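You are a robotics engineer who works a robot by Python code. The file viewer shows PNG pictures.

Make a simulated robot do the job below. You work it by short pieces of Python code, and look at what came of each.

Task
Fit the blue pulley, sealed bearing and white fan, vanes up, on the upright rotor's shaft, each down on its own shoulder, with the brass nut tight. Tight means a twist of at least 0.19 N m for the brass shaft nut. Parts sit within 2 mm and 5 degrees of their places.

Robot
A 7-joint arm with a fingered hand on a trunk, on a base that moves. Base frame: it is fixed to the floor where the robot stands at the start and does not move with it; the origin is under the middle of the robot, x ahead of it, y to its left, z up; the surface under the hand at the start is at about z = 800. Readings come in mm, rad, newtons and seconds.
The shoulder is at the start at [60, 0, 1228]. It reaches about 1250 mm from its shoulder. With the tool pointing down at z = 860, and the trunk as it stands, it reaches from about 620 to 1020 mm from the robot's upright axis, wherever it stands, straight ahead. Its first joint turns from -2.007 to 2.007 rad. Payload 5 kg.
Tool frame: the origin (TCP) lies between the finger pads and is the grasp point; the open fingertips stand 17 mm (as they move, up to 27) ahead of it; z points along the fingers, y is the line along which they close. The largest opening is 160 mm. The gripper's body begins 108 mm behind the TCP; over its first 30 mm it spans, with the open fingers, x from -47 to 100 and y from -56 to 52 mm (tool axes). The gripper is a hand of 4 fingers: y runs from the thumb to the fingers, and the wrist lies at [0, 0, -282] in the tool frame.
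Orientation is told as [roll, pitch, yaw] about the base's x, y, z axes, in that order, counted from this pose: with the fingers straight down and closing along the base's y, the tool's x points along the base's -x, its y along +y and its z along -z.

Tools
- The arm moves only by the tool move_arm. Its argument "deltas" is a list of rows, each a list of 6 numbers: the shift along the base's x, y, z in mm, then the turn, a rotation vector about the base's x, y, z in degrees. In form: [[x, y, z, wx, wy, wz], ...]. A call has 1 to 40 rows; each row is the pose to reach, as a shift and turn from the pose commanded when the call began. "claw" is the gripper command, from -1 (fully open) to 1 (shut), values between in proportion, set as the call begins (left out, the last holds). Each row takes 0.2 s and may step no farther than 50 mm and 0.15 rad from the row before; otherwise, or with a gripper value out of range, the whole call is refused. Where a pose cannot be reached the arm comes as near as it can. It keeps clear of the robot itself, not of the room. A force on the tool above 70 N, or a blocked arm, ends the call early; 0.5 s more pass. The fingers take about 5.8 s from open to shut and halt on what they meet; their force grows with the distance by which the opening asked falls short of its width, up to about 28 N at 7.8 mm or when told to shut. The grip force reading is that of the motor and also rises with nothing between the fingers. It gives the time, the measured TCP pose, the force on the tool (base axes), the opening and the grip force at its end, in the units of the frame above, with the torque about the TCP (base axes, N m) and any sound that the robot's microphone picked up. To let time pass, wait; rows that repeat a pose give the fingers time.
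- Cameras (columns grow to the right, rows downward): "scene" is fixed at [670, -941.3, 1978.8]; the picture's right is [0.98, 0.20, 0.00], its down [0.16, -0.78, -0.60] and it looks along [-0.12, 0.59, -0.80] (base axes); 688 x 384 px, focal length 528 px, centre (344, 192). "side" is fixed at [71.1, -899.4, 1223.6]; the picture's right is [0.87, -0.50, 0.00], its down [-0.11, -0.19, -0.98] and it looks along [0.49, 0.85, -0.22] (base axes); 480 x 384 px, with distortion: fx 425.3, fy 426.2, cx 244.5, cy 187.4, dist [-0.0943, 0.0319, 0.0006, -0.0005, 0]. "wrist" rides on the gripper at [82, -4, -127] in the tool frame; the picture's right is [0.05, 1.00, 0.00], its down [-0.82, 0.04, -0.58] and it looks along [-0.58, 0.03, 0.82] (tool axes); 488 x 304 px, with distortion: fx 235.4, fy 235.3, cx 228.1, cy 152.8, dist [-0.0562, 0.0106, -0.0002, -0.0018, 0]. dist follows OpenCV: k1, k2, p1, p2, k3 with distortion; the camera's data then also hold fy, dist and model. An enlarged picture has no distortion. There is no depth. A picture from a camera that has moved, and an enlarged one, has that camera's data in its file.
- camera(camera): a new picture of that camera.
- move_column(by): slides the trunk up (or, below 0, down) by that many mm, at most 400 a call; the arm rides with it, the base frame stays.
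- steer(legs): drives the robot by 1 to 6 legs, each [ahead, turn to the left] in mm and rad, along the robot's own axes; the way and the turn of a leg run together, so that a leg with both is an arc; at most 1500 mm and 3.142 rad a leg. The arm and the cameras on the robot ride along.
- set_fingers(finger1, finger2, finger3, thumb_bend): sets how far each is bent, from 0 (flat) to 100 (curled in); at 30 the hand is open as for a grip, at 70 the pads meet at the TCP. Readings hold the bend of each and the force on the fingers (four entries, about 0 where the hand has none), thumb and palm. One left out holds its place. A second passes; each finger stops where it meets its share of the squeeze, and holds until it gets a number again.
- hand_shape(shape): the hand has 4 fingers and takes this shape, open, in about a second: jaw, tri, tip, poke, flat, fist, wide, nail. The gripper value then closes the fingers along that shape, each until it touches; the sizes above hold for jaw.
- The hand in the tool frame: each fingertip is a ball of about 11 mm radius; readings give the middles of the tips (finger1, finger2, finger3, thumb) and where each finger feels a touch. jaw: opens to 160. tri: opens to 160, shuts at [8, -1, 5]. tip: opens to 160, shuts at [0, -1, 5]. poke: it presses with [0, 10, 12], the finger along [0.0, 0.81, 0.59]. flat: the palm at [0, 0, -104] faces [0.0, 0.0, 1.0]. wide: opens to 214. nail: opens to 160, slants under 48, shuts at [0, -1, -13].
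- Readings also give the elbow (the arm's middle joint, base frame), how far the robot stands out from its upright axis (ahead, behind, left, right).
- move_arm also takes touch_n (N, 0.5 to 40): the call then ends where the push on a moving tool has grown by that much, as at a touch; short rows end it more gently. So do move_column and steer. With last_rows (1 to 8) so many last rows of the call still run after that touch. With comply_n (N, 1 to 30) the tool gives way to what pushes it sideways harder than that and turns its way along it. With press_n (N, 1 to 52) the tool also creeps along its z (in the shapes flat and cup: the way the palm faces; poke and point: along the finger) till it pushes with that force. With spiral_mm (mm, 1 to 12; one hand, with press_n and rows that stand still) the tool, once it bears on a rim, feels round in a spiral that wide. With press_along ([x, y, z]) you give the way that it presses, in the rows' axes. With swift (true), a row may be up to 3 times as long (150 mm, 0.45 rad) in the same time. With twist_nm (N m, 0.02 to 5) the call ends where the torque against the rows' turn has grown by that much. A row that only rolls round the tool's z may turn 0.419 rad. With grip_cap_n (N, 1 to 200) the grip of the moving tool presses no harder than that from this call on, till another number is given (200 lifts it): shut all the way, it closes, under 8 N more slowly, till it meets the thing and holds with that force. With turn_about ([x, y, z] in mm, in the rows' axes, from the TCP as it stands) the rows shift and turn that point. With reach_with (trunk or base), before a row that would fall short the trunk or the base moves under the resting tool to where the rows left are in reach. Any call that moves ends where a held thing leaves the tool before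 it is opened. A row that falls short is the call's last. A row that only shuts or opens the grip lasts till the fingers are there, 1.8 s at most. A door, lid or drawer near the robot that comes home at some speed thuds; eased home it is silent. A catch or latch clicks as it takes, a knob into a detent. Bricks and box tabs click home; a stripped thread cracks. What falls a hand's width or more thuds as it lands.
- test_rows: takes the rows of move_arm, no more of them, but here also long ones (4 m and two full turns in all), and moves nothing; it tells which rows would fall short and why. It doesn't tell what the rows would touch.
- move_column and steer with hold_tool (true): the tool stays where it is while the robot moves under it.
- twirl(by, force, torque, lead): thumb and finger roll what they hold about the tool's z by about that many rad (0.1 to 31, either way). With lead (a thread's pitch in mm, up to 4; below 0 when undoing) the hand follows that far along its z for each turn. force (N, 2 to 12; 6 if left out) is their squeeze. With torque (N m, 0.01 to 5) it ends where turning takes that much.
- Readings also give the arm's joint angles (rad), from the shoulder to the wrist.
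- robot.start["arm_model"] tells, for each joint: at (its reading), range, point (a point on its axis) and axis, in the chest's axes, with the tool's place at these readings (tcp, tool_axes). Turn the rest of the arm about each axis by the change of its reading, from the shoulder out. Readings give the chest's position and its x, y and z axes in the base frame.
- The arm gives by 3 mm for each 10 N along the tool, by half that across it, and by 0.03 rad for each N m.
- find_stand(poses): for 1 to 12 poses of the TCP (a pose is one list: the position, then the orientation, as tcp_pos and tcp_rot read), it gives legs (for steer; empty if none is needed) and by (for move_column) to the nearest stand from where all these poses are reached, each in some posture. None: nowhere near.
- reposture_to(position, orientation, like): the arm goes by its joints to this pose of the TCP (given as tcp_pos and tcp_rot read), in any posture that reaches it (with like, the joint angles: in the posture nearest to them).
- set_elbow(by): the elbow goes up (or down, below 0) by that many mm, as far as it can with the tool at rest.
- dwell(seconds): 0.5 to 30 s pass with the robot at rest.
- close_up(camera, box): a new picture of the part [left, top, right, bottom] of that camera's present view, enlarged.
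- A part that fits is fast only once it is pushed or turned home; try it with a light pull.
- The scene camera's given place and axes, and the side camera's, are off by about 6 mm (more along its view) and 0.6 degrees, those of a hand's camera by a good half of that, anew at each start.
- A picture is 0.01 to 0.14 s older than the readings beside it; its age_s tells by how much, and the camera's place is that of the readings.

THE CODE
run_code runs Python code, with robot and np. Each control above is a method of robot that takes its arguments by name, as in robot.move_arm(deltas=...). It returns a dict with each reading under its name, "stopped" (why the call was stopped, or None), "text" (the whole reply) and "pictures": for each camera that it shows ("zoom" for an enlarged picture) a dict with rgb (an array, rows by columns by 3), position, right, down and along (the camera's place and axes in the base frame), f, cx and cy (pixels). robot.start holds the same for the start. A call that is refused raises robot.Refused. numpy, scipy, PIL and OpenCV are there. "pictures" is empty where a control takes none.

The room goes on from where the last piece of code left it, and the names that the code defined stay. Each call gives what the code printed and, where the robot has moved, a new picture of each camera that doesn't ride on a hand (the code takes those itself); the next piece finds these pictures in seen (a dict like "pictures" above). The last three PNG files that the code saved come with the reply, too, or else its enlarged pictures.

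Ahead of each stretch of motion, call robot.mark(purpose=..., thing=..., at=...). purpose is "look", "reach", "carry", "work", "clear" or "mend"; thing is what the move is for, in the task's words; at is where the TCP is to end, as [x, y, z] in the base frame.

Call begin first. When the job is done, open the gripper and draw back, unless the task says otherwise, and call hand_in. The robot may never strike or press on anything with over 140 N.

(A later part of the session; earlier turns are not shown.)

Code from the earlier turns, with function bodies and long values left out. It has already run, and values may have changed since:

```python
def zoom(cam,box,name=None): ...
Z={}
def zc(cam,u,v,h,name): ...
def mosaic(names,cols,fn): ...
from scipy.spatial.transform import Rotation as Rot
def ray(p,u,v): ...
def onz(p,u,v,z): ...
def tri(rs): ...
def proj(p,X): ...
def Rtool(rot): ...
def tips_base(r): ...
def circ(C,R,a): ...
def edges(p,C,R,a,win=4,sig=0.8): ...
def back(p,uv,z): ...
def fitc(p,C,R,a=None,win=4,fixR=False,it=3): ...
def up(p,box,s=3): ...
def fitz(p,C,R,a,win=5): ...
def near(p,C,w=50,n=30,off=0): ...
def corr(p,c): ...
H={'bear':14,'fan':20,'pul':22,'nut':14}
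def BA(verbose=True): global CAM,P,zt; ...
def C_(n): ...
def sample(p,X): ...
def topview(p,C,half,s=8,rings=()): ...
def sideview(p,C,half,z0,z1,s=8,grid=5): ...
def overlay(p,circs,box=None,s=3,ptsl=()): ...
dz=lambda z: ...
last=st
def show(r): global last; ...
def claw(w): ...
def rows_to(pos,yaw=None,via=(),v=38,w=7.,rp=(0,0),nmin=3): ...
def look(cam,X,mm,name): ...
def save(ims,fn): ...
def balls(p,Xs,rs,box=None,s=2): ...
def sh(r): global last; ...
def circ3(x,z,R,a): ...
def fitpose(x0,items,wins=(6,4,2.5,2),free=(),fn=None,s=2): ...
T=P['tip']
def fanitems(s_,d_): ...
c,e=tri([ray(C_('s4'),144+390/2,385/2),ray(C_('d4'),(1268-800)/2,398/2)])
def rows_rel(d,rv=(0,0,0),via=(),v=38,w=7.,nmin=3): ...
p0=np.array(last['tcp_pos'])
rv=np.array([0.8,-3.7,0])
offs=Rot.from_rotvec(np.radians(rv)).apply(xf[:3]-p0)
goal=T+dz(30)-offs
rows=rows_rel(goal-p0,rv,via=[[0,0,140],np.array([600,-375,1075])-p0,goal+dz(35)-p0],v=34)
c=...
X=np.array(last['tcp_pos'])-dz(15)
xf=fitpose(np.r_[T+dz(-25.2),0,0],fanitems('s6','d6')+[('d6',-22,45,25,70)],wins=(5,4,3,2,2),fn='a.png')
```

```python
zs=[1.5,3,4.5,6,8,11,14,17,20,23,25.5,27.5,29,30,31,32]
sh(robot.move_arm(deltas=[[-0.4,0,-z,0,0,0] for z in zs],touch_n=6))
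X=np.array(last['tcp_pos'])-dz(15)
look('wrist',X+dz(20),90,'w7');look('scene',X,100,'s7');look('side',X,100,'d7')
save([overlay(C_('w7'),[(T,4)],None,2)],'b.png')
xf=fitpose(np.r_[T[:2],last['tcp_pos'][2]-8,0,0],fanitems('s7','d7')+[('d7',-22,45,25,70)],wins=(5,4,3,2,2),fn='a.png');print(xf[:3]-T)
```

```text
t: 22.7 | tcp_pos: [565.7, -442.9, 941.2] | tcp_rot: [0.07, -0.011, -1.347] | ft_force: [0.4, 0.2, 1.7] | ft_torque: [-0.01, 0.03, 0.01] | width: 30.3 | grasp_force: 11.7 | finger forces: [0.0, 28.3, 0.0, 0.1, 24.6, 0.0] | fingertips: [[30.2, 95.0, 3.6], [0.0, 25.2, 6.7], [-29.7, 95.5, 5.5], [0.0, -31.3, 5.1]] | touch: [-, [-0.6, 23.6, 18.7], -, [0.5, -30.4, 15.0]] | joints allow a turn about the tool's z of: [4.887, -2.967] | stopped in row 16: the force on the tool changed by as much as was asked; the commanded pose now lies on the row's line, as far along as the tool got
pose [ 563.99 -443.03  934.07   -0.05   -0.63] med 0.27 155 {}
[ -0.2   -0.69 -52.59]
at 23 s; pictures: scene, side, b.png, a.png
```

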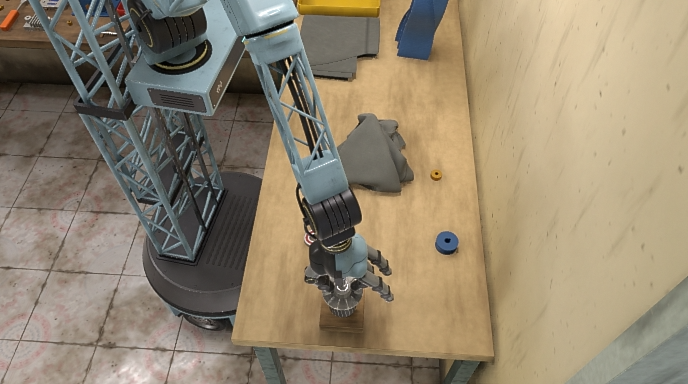

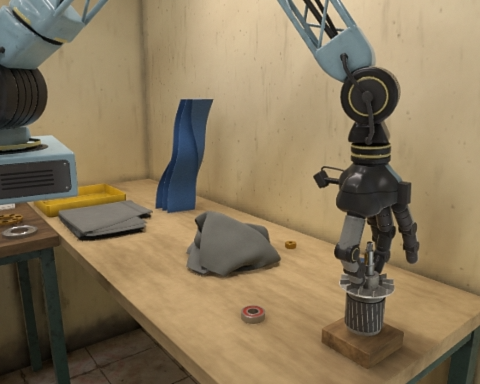

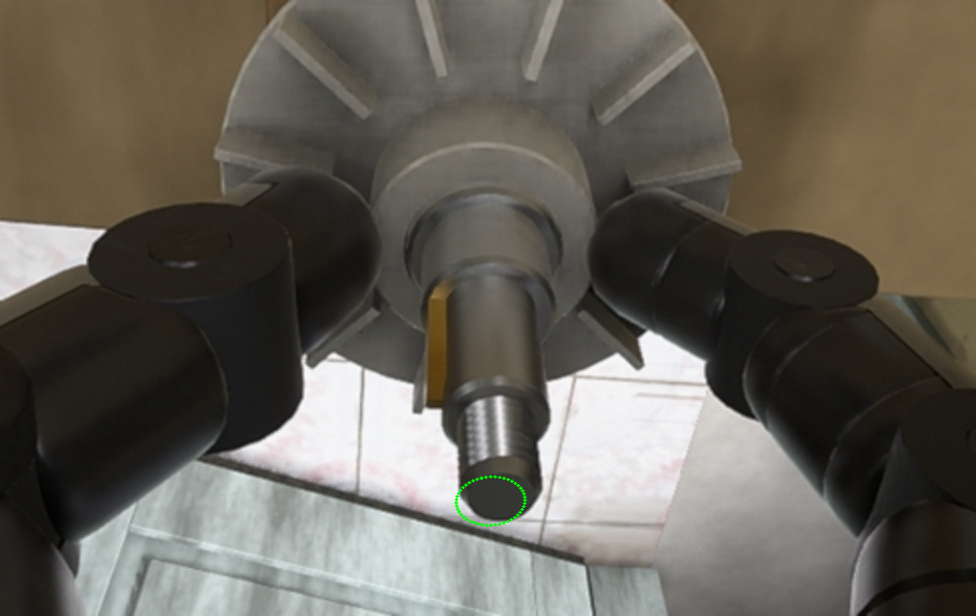

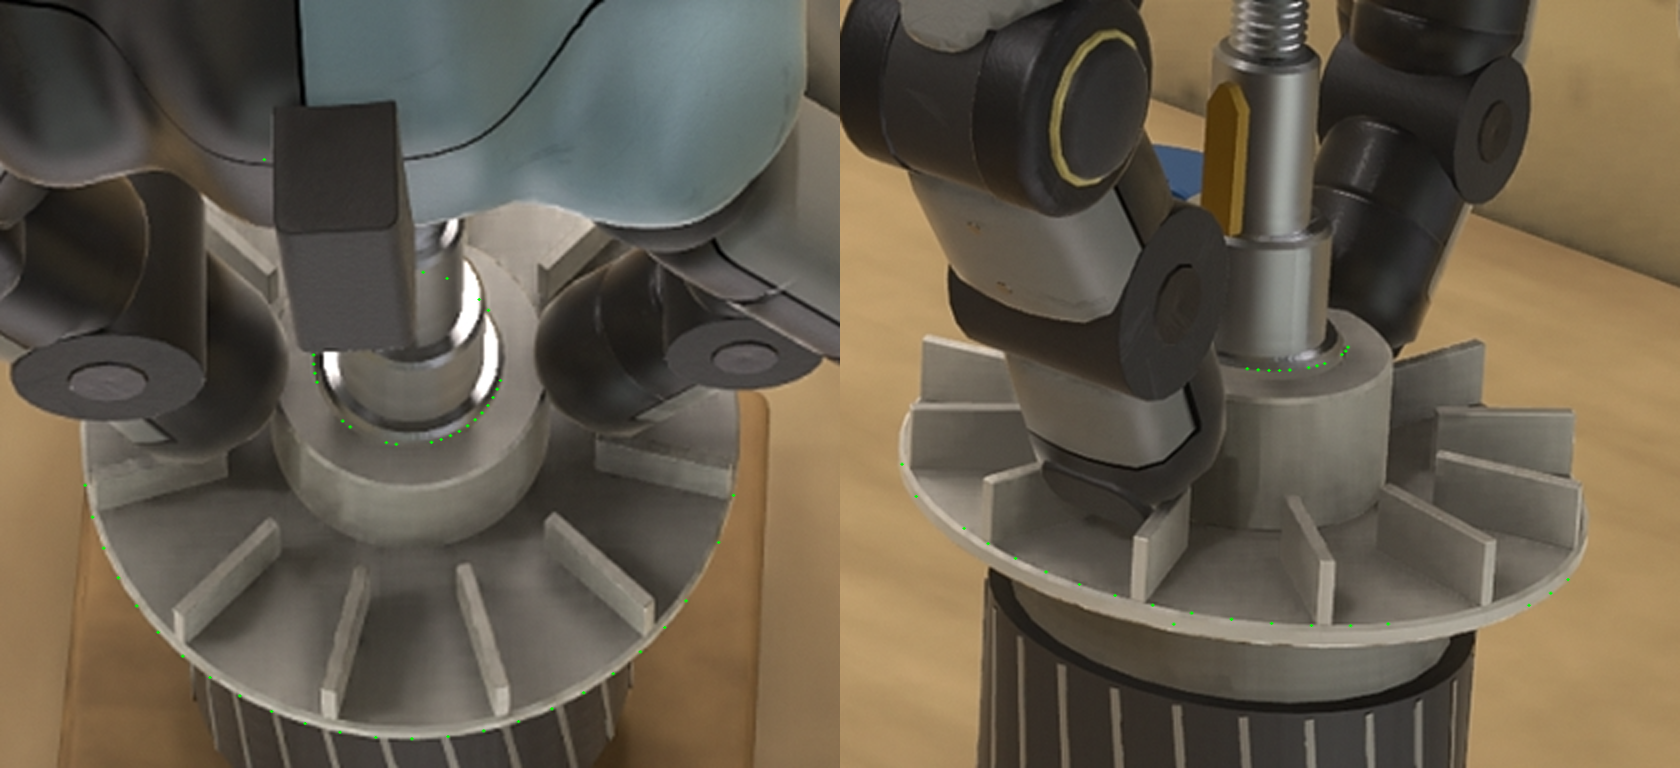

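```python
B=P['bear'];p0=np.array(last['tcp_pos'])
robot.mark(purpose='clear',thing='white fan',at=[float(p0[0]),float(p0[1]),1015.])
sh(robot.move_arm(deltas=[[0,0,0,0,0,0]],claw=claw(50)))
robot.mark(purpose='reach',thing='sealed bearing',at=[float(B[0]),float(B[1]),819.])
p0=np.array(last['tcp_pos'])
rows=rows_to([B[0]+0.5,B[1],850],-77.2,via=[p0+dz(110),p0+[-5,10,150],[B[0],B[1],1060],[B[0],B[1],950]],v=40)
print(np.array(rows)[:,:3]+p0-T)
print(robot.test_rows(deltas=rows)['text'])
```

```text
t: 24.4 | tcp_pos: [565.8, -443.0, 941.0] | tcp_rot: [0.072, -0.012, -1.347] | ft_force: [0.2, -0.5, 0.1] | mean force: [0.04, -0.05, 0.2] | ft_torque: [0.02, 0.0, -0.04] | width: 50.9 | grasp_force: 0.0 | finger forces: [0.0, 0.1, 0.1, 0.1, 0.1, 0.0] | fingertips: [[29.9, 123.5, -14.1], [0.1, 36.2, 7.1], [-30.0, 119.6, -11.5], [-0.1, -39.1, 3.7]] | joints allow a turn about the tool's z of: [4.887, -2.967]
[[   1.61   -0.65  -40.94]
 [   1.51   -0.48  -27.59]
 [   0.88    0.57   -6.89]
 [  -1.86    4.95   19.46]
 [ -10.7    18.73   46.36]
 [ -28.04   45.39   60.94]
 [ -48.72   76.94   58.97]
 [ -68.76  107.38   44.81]
 [ -86.06  133.63   21.54]
 [ -99.1   153.4    -8.03]
 [-107.28  165.84  -40.21]
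 [-111.36  172.11  -71.12]
 [-112.86  174.5   -97.86]
 [-113.18  175.1  -118.59]
 [-113.17  175.18 -131.94]
 [-113.15  175.18 -136.66]]
every row is in reach
fingertips at the last pose, as now bent (base frame): [[564.0, -210.0, 863.0], [485.0, -259.0, 842.0], [574.0, -270.0, 860.0], [412.0, -276.0, 845.0]]
at 24 s; pictures: scene, side
```

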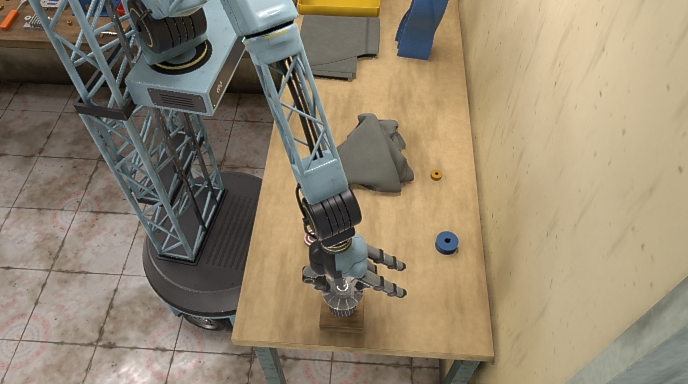

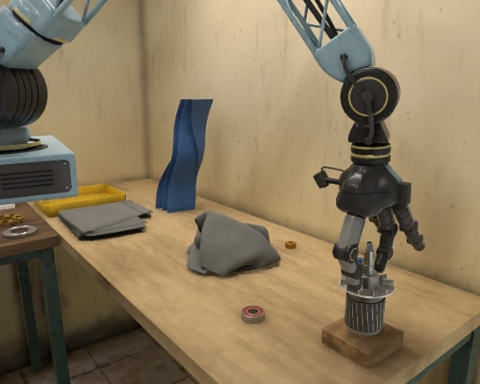

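```python
rows=rows_to([B[0]+0.5,B[1],850],-77.2,via=[p0+dz(100),p0+[-5,10,130],[B[0],B[1],1030],[B[0],B[1],940]],v=40)
sh(robot.move_arm(deltas=rows,claw=claw(58)))
look('wrist',B,90,'w8');look('scene',T-dz(50),110,'s8');look('side',T-dz(45),110,'d8')
p=C_('w8');print(fitc(p,B,19.7,win=6),B);print(fitc(p,B,10.3,win=6))
xf=fitpose(np.r_[T-dz(53.6),0,0],fanitems('s8','d8')+[('d8',-22,45,25,70)],wins=(3,2,2),fn='a.png');print(xf[:3]-T)
save([overlay(p,[(B,19.7)],None,2)],'b.png')
```

```text
t: 27.8 | tcp_pos: [449.9, -266.3, 848.9] | tcp_rot: [-0.001, -0.001, -1.35] | ft_force: [-0.4, -0.1, 0.0] | ft_torque: [0.0, -0.01, 0.0] | width: 56.8 | grasp_force: 0.0 | finger forces: [0.0, 0.0, 0.1, 0.0, 0.0, 0.1] | fingertips: [[29.9, 123.5, -14.1], [-0.3, 38.8, 6.9], [-30.4, 124.4, -13.9], [-0.6, -40.5, 4.0]] | joints allow a turn about the tool's z of: [5.061, -3.316]
(array([ 450.17, -266.76,  812.85]), np.float64(19.746738620439352), 0.003208134150751718) [ 450.54 -267.16  812.85]
(array([ 450.19, -266.82,  812.85]), np.float64(10.24779473544754), 0.004043124406790888)
pose [ 564.51 -442.61  932.7     0.13    0.36] med 0.27 258 {}
[  0.32  -0.26 -53.96]
at 28 s; pictures: scene, side, a.png, b.png
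```

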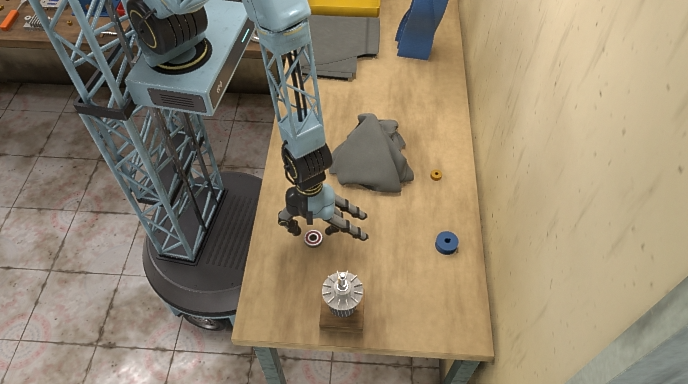

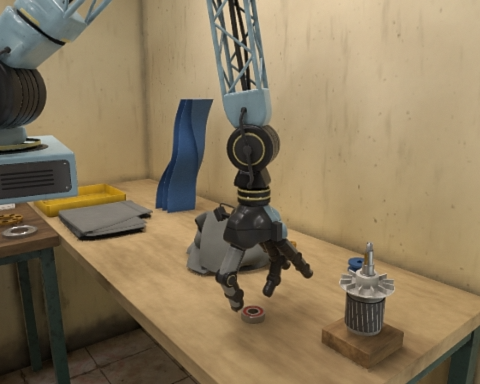

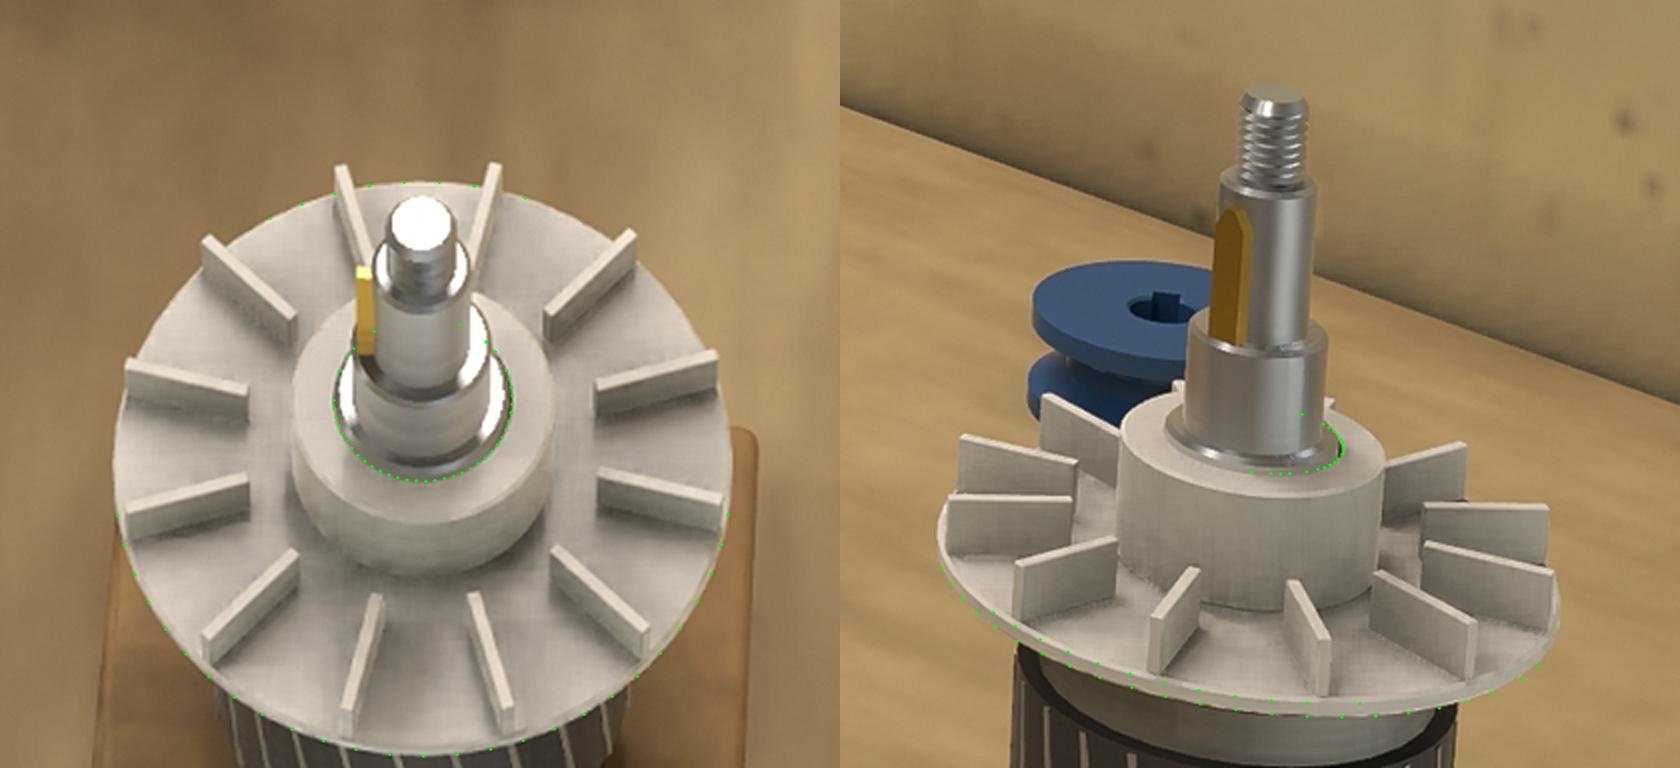

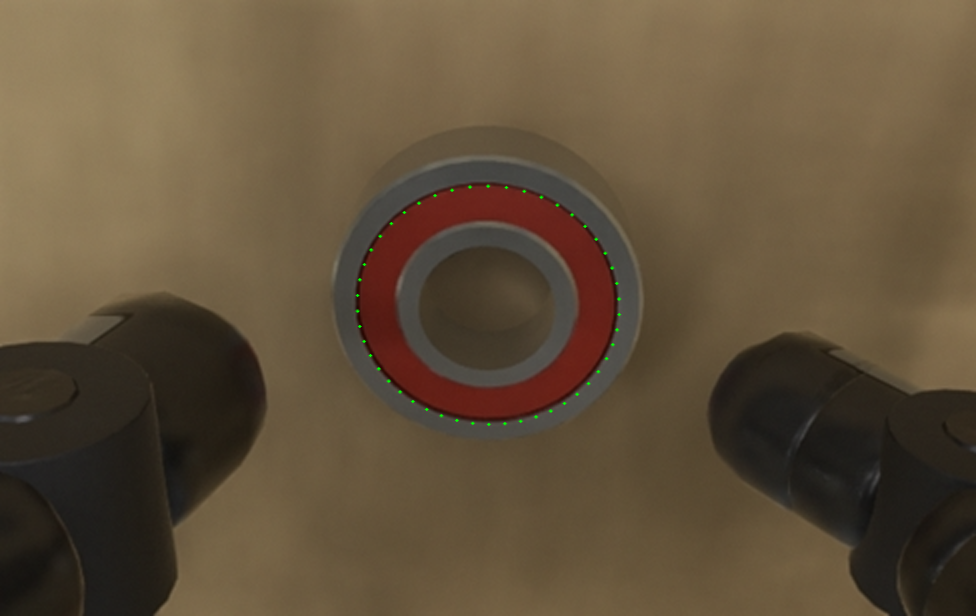

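```python
p0=np.array(last['tcp_pos']);d=np.array([450.6,-267.1,0])-p0*[1,1,0]
zs=[4,9,14,19,23,26,28,29.5,30.5,31.5,32.5]
sh(robot.move_arm(deltas=[[float(d[0]),float(d[1]),-z,0,0,0] for z in zs],touch_n=2.5,claw=claw(54)))
look('wrist',B,90,'w9');look('scene',B,100,'s9');look('side',B,90,'d9')
save([up(Z['s9'],[144,0,544,384],2),up(Z['d9'],[0,0,480,384],2)],'a.png');save([overlay(C_('w9'),[(B,19.7)],None,2)],'b.png')
```

```text
t: 30.7 | tcp_pos: [450.5, -267.4, 817.7] | tcp_rot: [0.001, -0.001, -1.35] | ft_force: [0.0, -0.1, 1.6] | ft_torque: [0.03, -0.02, 0.02] | width: 55.1 | grasp_force: 0.0 | finger forces: [0.0, 1.3, 0.0, 0.1, 0.0, 0.1] | fingertips: [[29.3, 125.4, -14.4], [-0.4, 39.2, 5.5], [-29.8, 125.3, -15.5], [0.5, -39.4, 4.2]] | touch: [-, [2.0, 37.2, 19.3], -, -] | joints allow a turn about the tool's z of: [5.061, -3.316] | stopped in row 11: the force on the tool changed by as much as was asked; the commanded pose now lies on the row's line, as far along as the tool got
at 31 s; pictures: scene, side, a.png, b.png
```

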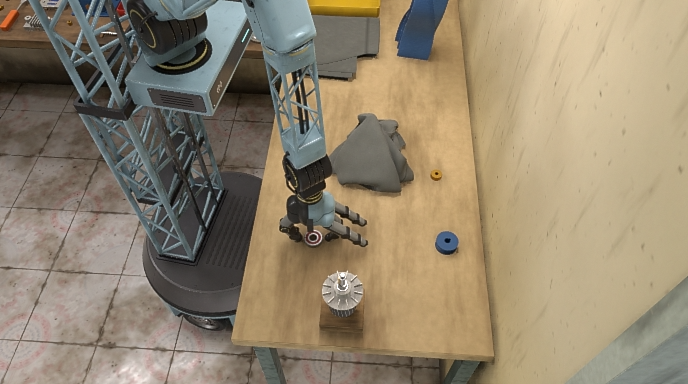

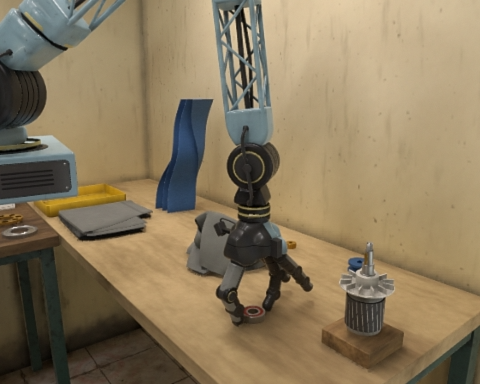

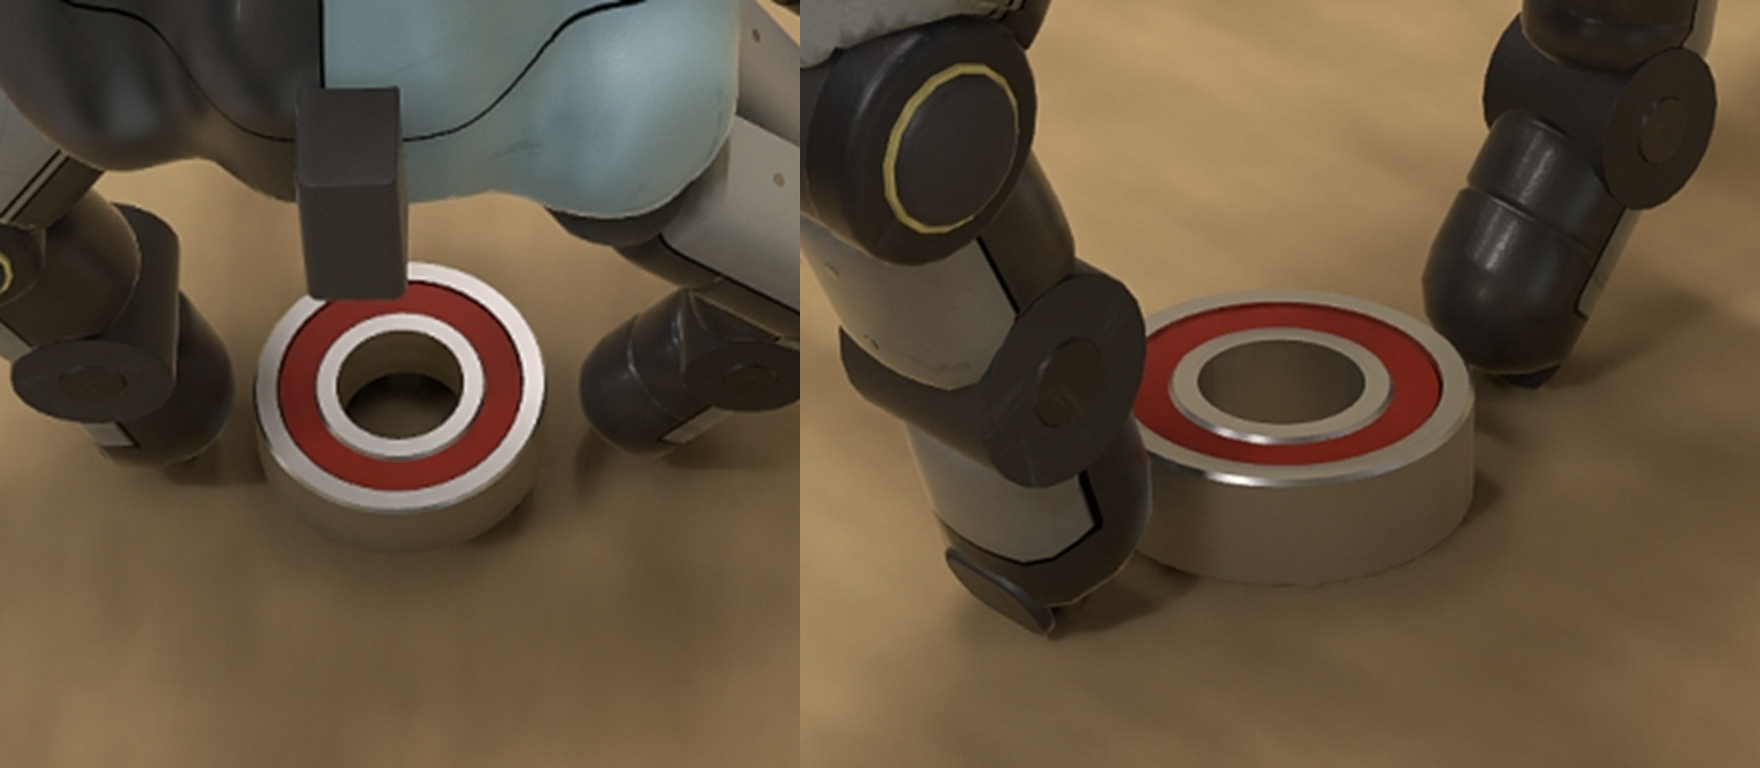

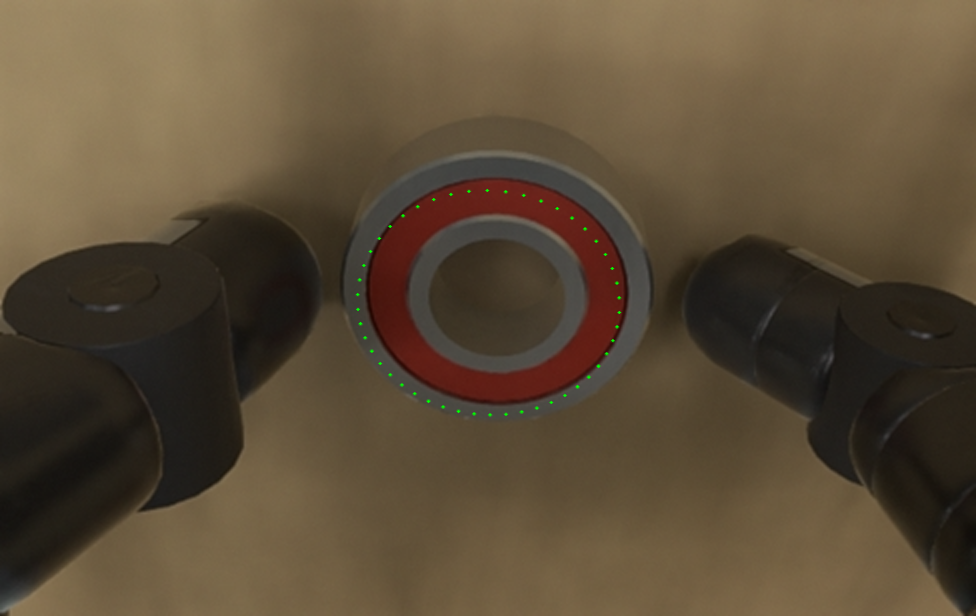

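```python
def totool(n,X): return Rtool(Z[n]['rot']).T@(np.array(X)-Z[n]['tcp'])
C,R,e=fitc(C_('w9'),B+[1,2,0],10.25,win=6);print(C,R,totool('w9',C))
for n in('w2','w3'):
    C,R,e=fitc(C_(n),P['fan'],12.8,win=8);print(n,C,R,totool(n,C))
def bitems(s_,d_): return [(s_,0,10.25,-150,150),(s_,0,19.75,-130,130),(d_,0,10.25,-60,200),(d_,0,19.8,-30,180),(d_,-13.5,23.4,-30,70)]
xb0=fitpose(np.r_[B,0,0],bitems('s_bear','d_bear'),wins=(3,2,2))
xb=fitpose(np.r_[B,0,0],bitems('s9','d9'),wins=(5,3,2,2))
t=tips_base(last)[[1,3]]
save([balls(C_('s9'),t,[11,13],[100,50,600,330]),balls(C_('d9'),t,[11,13],[0,50,450,350])],'a.png')
save([balls(C_('w9'),t,[11,13],None,3)],'b.png')
```

```text
[ 451.26 -264.96  812.85] 10.201969676521188 [2.22 1.28 4.84]
w2 [ 650.72 -273.95  820.53] 12.766061159763291 [1.45 0.24 4.06]
w3 [ 650.6  -273.54  820.53] 12.84034075193673 [ 0.35 -0.83  6.36]
pose [ 450.48 -267.13  812.89   -0.03    0.15] med 0.2 369 {}
pose [ 450.49 -267.19  812.98   -0.03    0.2 ] med 0.21 365 {}
at 31 s; pictures: a.png, b.png
```

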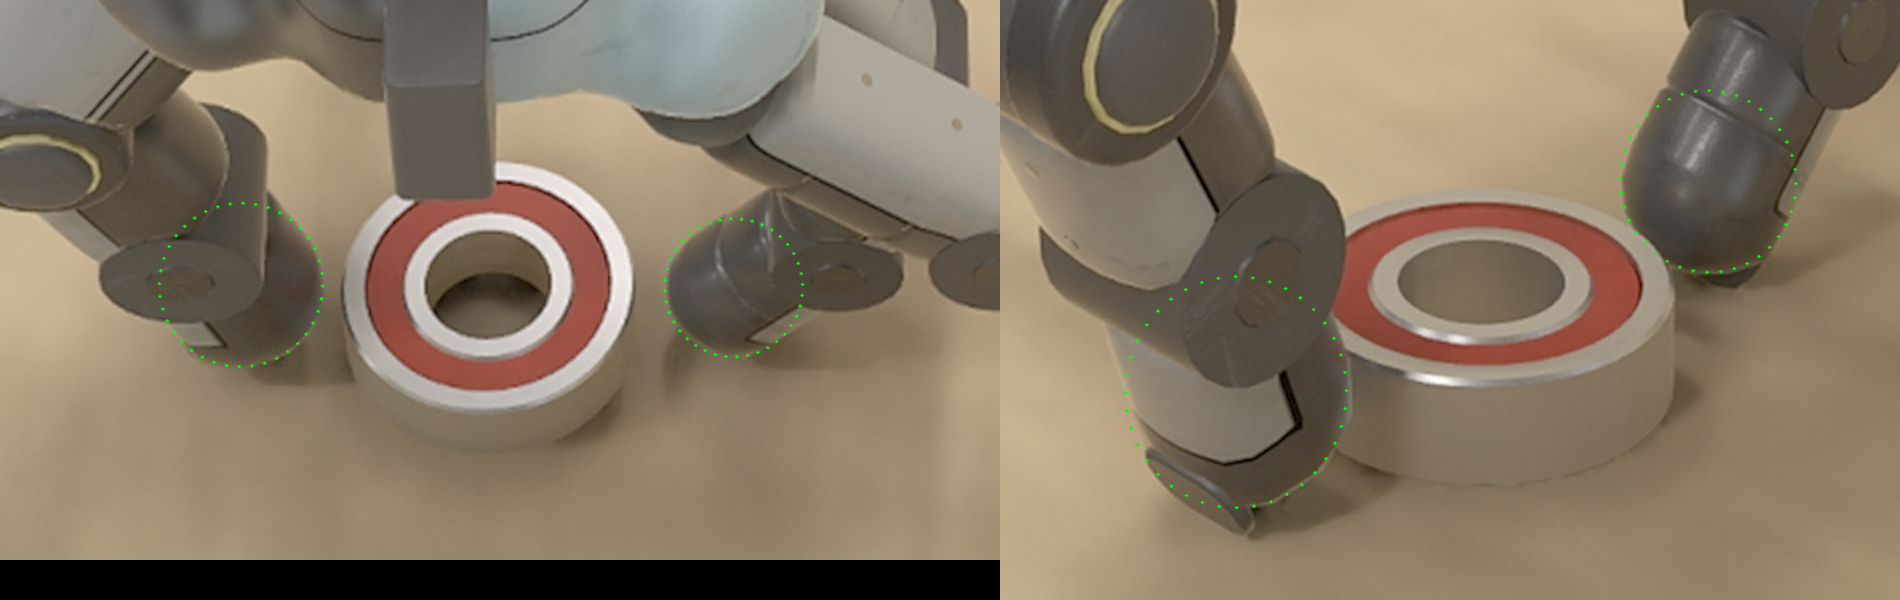

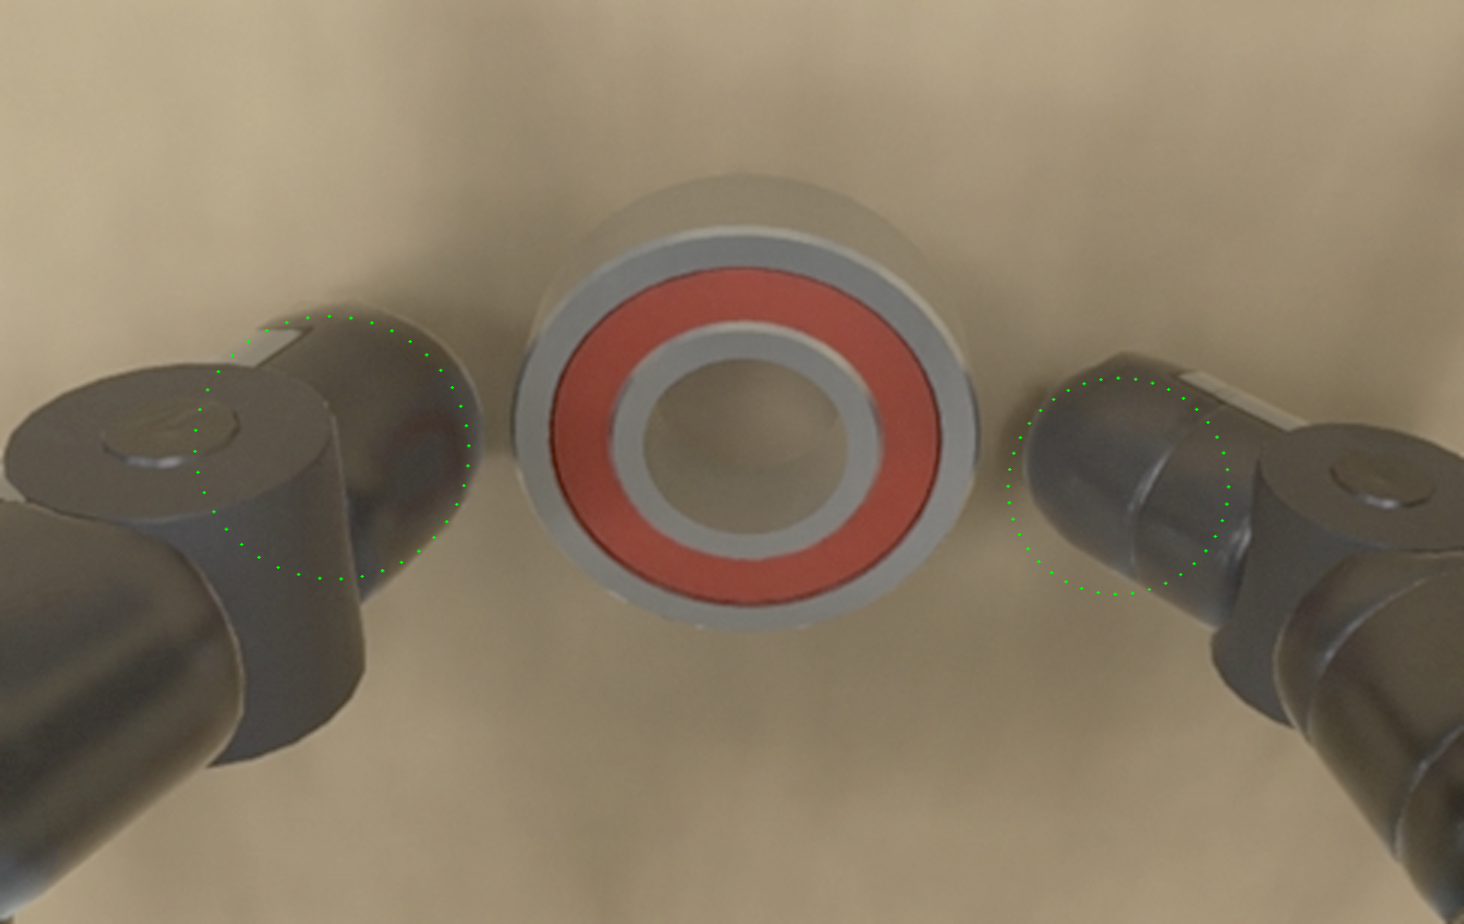

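```python
sh(robot.move_arm(deltas=[[0,0.3,0.3,0,0,0]],claw=1,grip_cap_n=12))
if last['grasp_force']<9: sh(robot.move_arm(deltas=[[0,0,0,0,0,0]]*3))
robot.mark(purpose='carry',thing='sealed bearing',at=[float(T[0]),float(T[1]),954.])
sh(robot.move_arm(deltas=[[0,0,z,0,0,0] for z in (3,9,18,30,42,50)]))
X=np.array(last['tcp_pos'])-dz(5)
look('wrist',X,90,'w10');look('scene',X,100,'s10');look('side',X,90,'d10')
xb=fitpose(np.r_[X,0,0],bitems('s10','d10'),wins=(7,5,3,2,2),fn='a.png');print(xb[:3]-last['tcp_pos'])
```

```text
t: 32.2 | tcp_pos: [450.6, -267.3, 819.1] | tcp_rot: [-0.001, -0.001, -1.35] | ft_force: [-1.0, -0.1, -0.1] | ft_torque: [0.0, 0.05, -0.01] | width: 42.0 | grasp_force: 12.4 | finger forces: [0.1, 10.8, 0.0, 0.1, 11.0, 0.0] | fingertips: [[29.3, 110.7, -3.4], [0.2, 30.4, 6.6], [-30.0, 112.2, -4.7], [-0.7, -34.2, 4.3]] | touch: [-, [0.3, 23.3, 5.8], -, [0.2, -23.8, 4.6]] | joints allow a turn about the tool's z of: [5.061, -3.316]
t: 33.9 | tcp_pos: [450.3, -267.6, 867.1] | tcp_rot: [0.001, -0.001, -1.35] | ft_force: [-0.3, -0.5, -1.2] | ft_torque: [0.02, 0.0, -0.03] | width: 41.9 | grasp_force: 11.5 | finger forces: [0.0, 11.2, 0.0, 0.1, 11.0, 0.0] | fingertips: [[30.1, 94.2, 4.6], [0.2, 30.4, 6.6], [-29.7, 96.1, 3.3], [-0.7, -34.2, 4.3]] | touch: [-, [-0.2, 23.2, 5.9], -, [0.7, -24.7, 4.9]] | joints allow a turn about the tool's z of: [5.061, -3.316]
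pose [ 450.56 -267.19  861.24    0.31   -0.3 ] med 0.21 373 {}
[ 0.26  0.41 -5.86]
at 34 s; pictures: scene, side, a.png
```

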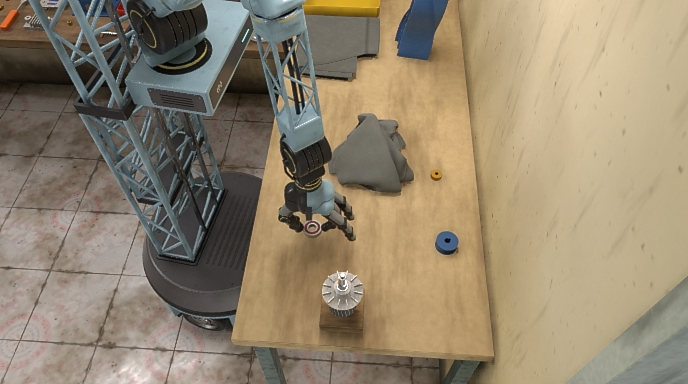

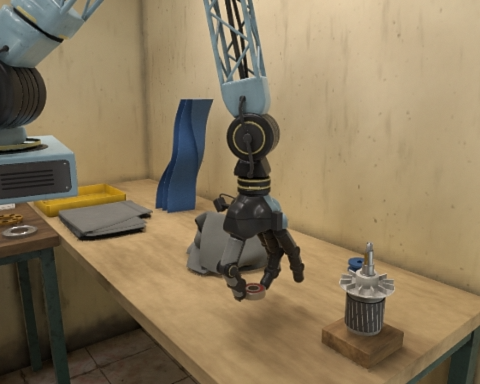

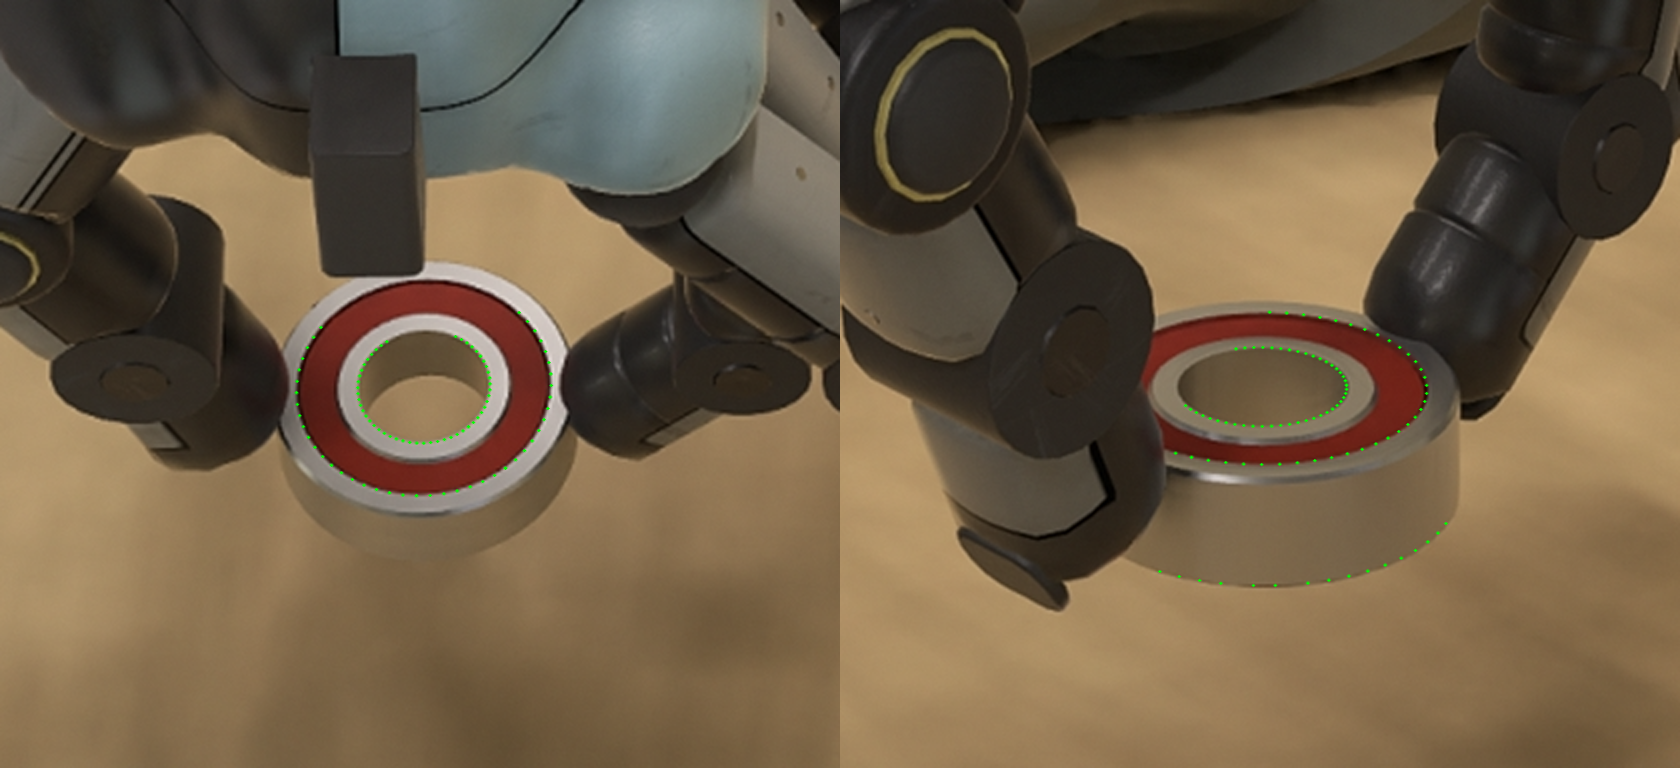

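```python
c0=xb[:3].copy();d=T+dz(22)-c0-[0.4,0,0]
rows=rows_rel(d,[-0.3,0.3,0],via=[[0,0,130],d*[.6,.6,1]+dz(45),d+dz(35)],v=34)
for r in rows:
    c=c0+r[:3];dd=np.linalg.norm(c[:2]-T[:2]);assert dd>80 or c[2]-15>T[2]+4,(dd,c)
sh(robot.move_arm(deltas=rows))
X=np.array(last['tcp_pos'])-dz(6)
look('wrist',X,90,'w11');look('scene',X-dz(10),100,'s11');look('side',X-dz(15),90,'d11')
xb=fitpose(np.r_[X,0,0],bitems('s11','d11'),wins=(7,5,3,2,2),fn='a.png');print(xb[:3]-T)
```

```text
t: 37.1 | tcp_pos: [563.3, -442.1, 1015.7] | tcp_rot: [-0.008, -0.002, -1.349] | ft_force: [0.3, 0.3, -1.0] | ft_torque: [0.0, 0.0, -0.01] | width: 41.9 | grasp_force: 11.9 | finger forces: [0.0, 11.0, 0.0, 0.1, 10.8, 0.0] | fingertips: [[30.1, 94.2, 4.6], [0.2, 30.4, 6.6], [-29.7, 96.1, 3.3], [-0.7, -34.2, 4.3]] | touch: [-, [0.2, 22.9, 5.6], -, [0.1, -23.7, 4.7]] | joints allow a turn about the tool's z of: [4.712, -2.967]
pose [ 563.43 -441.81 1008.9    -0.1    -0.13] med 0.2 330 {}
[-0.76  0.54 22.24]
at 37 s; pictures: scene, side, a.png
```

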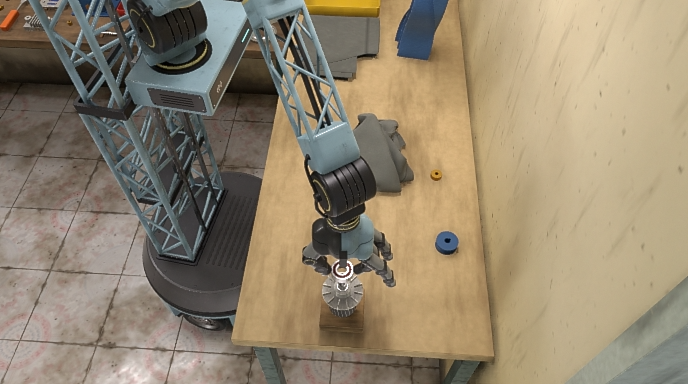

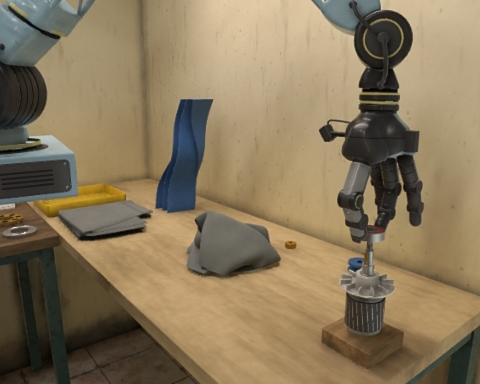

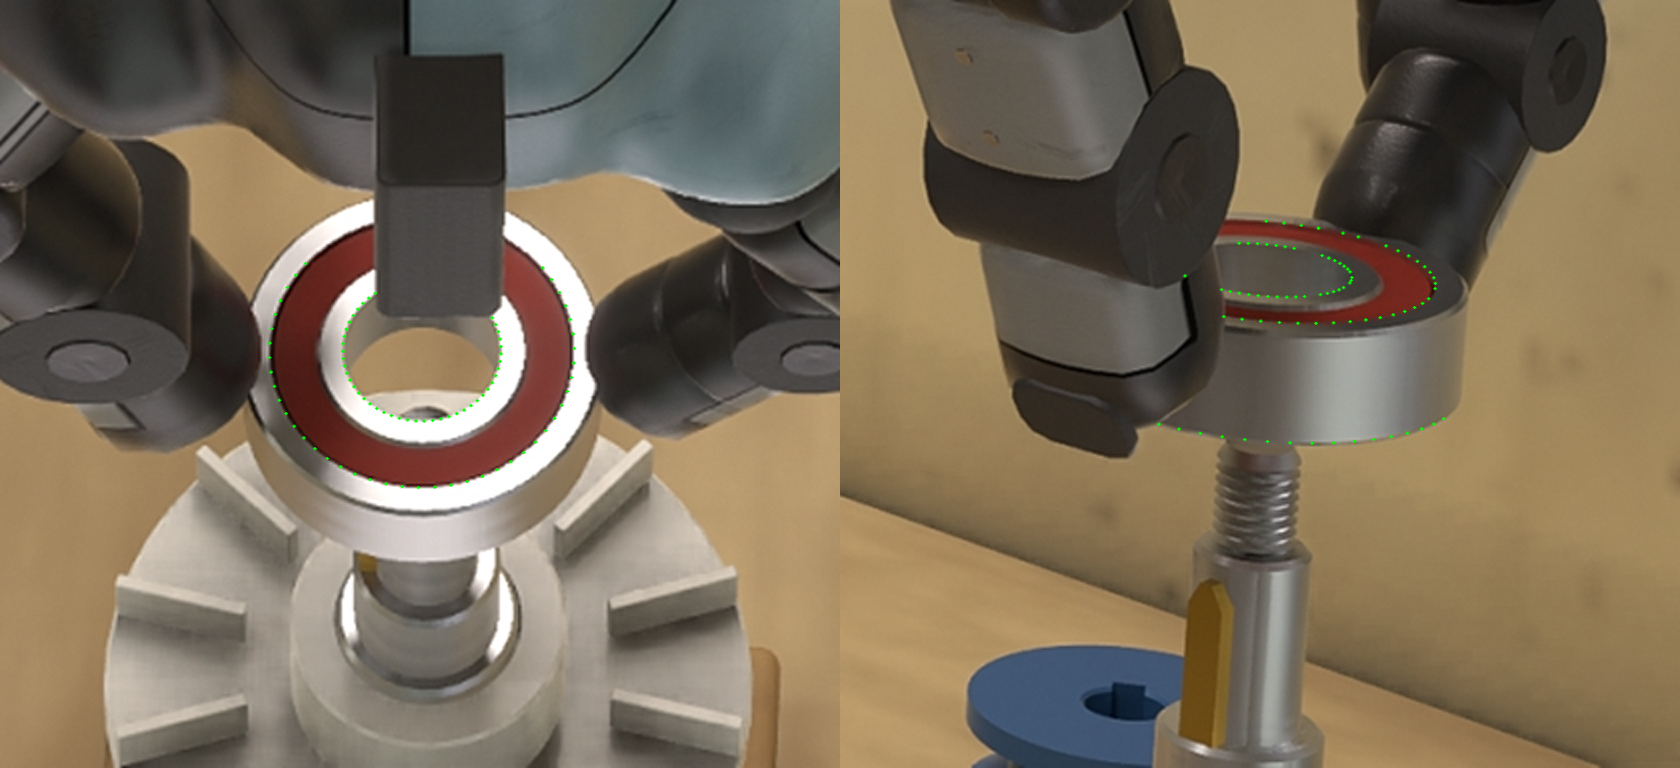

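```python
zs=[2,6,11,16,20,23,25.5,28,31,35,39,41]
sh(robot.move_arm(deltas=[[0.25*min(1,z/10),-0.55*min(1,z/10),-z,0,0,0] for z in zs],touch_n=3))
X=np.array(last['tcp_pos'])-dz(6.5)
look('wrist',X,90,'w12');look('scene',X-dz(5),100,'s12');look('side',X-dz(10),90,'d12')
def bitems2(s_,d_): return [(s_,0,10.25,-100,100),(s_,0,19.75,-130,130),(d_,0,10.25,-30,90),(d_,0,19.8,-15,140),(d_,-13.5,23.4,-30,70)]
xb=fitpose(np.r_[X,0,0],bitems2('s12','d12'),wins=(5,3,2,2),fn='a.png');print(xb[:3]-T)
```

```text
t: 40.0 | tcp_pos: [564.1, -443.2, 974.7] | tcp_rot: [-0.008, -0.002, -1.349] | ft_force: [0.2, -0.3, -0.3] | ft_torque: [-0.01, -0.01, -0.02] | width: 41.9 | grasp_force: 11.6 | finger forces: [0.1, 10.9, 0.0, 0.0, 10.8, 0.0] | fingertips: [[30.1, 94.2, 4.6], [0.2, 30.4, 6.6], [-29.7, 96.1, 3.3], [-0.7, -34.2, 4.3]] | touch: [-, [-0.4, 23.1, 5.3], -, [0.4, -24.2, 5.0]] | joints allow a turn about the tool's z of: [4.712, -2.967]
pose [ 564.23 -443.04  967.6    -0.2     0.01] med 0.2 263 {}
[  0.04  -0.7  -19.06]
at 40 s; pictures: scene, side, a.png
```

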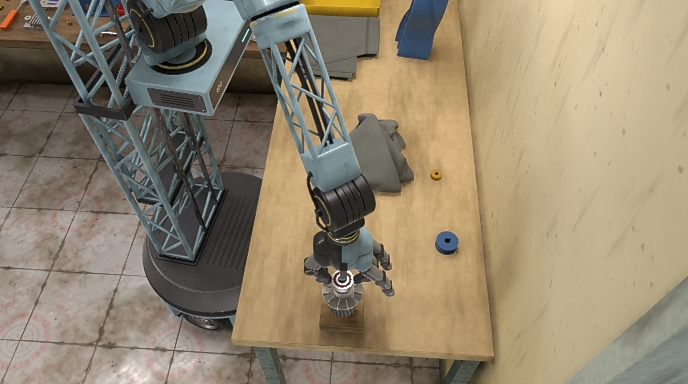

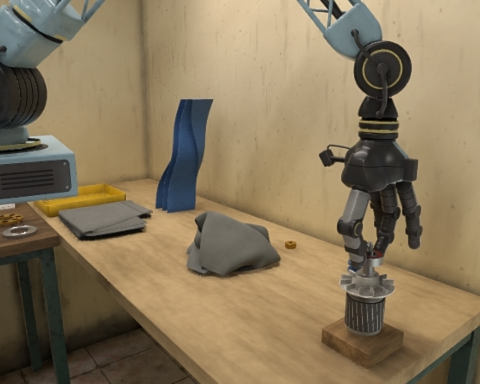

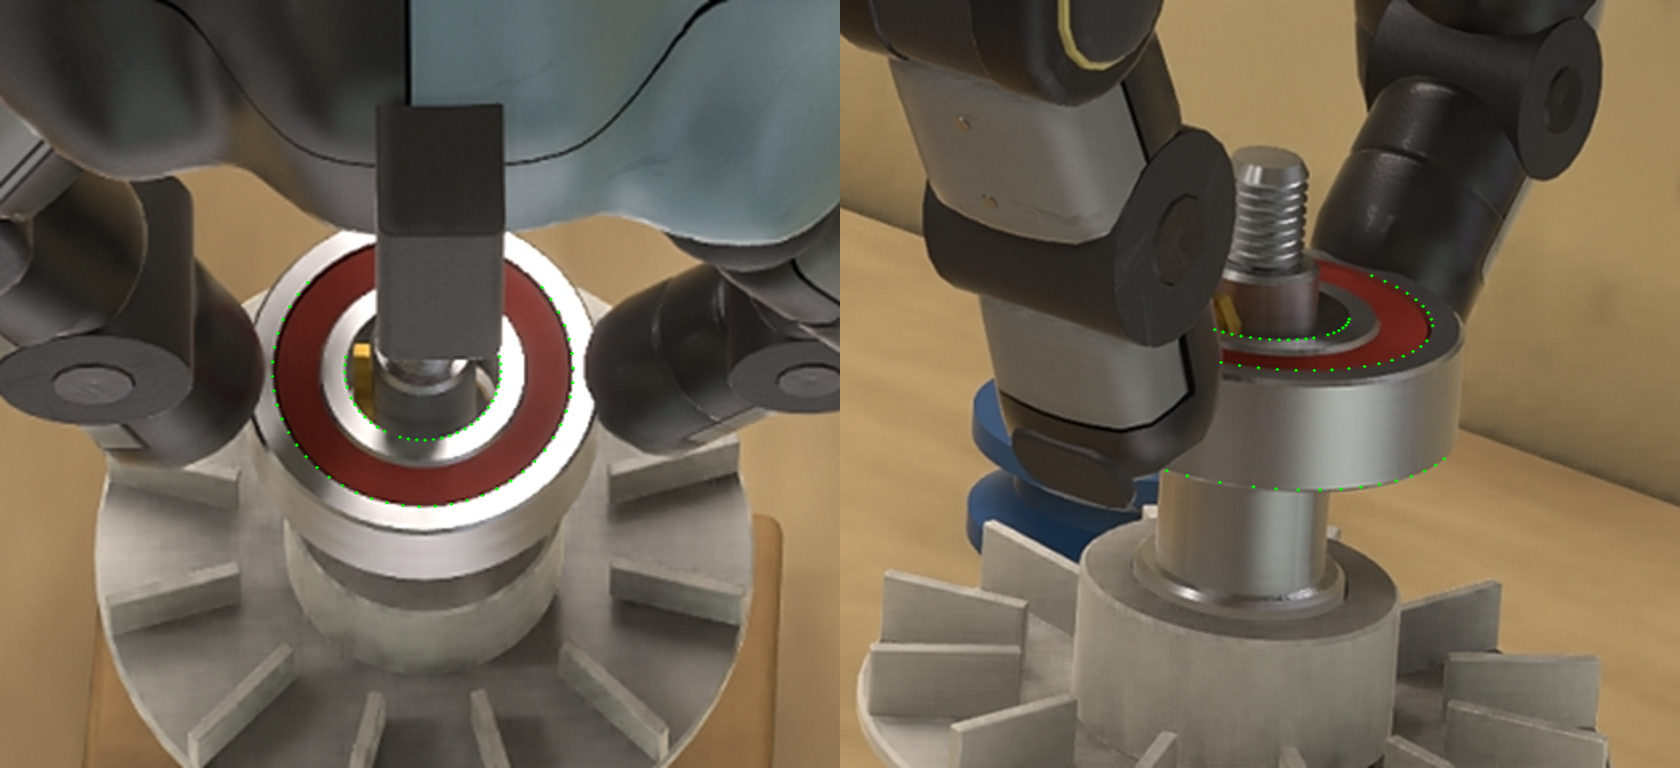

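```python
zs=[1,2.2,3.5,5,7,9.5,12,14.5,16.5,18,19,20,21,22]
sh(robot.move_arm(deltas=[[0,0.6,-z,0,0,0] for z in zs],touch_n=6))
X=np.array(last['tcp_pos'])-dz(6.8)
look('wrist',X,90,'w13');look('scene',X-dz(5),100,'s13');look('side',X-dz(5),90,'d13')
xb=fitpose(np.r_[X,0,0],bitems2('s13','d13'),wins=(5,3,2,2),fn='a.png');print(xb[:3]-T)
```

```text
t: 43.0 | tcp_pos: [563.4, -443.0, 956.4] | tcp_rot: [-0.008, -0.003, -1.349] | ft_force: [-0.5, -1.7, 2.7] | ft_torque: [0.01, -0.01, 0.03] | width: 42.0 | grasp_force: 12.2 | finger forces: [0.0, 11.3, 0.0, 0.1, 12.1, 0.0] | fingertips: [[30.1, 94.2, 4.6], [0.2, 30.4, 6.6], [-29.7, 96.1, 3.3], [-0.7, -34.2, 4.3]] | touch: [-, [-0.2, 22.5, 6.3], -, [-0.6, -23.6, 5.9]] | joints allow a turn about the tool's z of: [4.712, -2.967]
pose [ 564.35 -442.15  948.24   -0.18   -0.03] med 0.2 248 {}
[  0.16   0.19 -38.42]
at 43 s; pictures: scene, side, a.png
```

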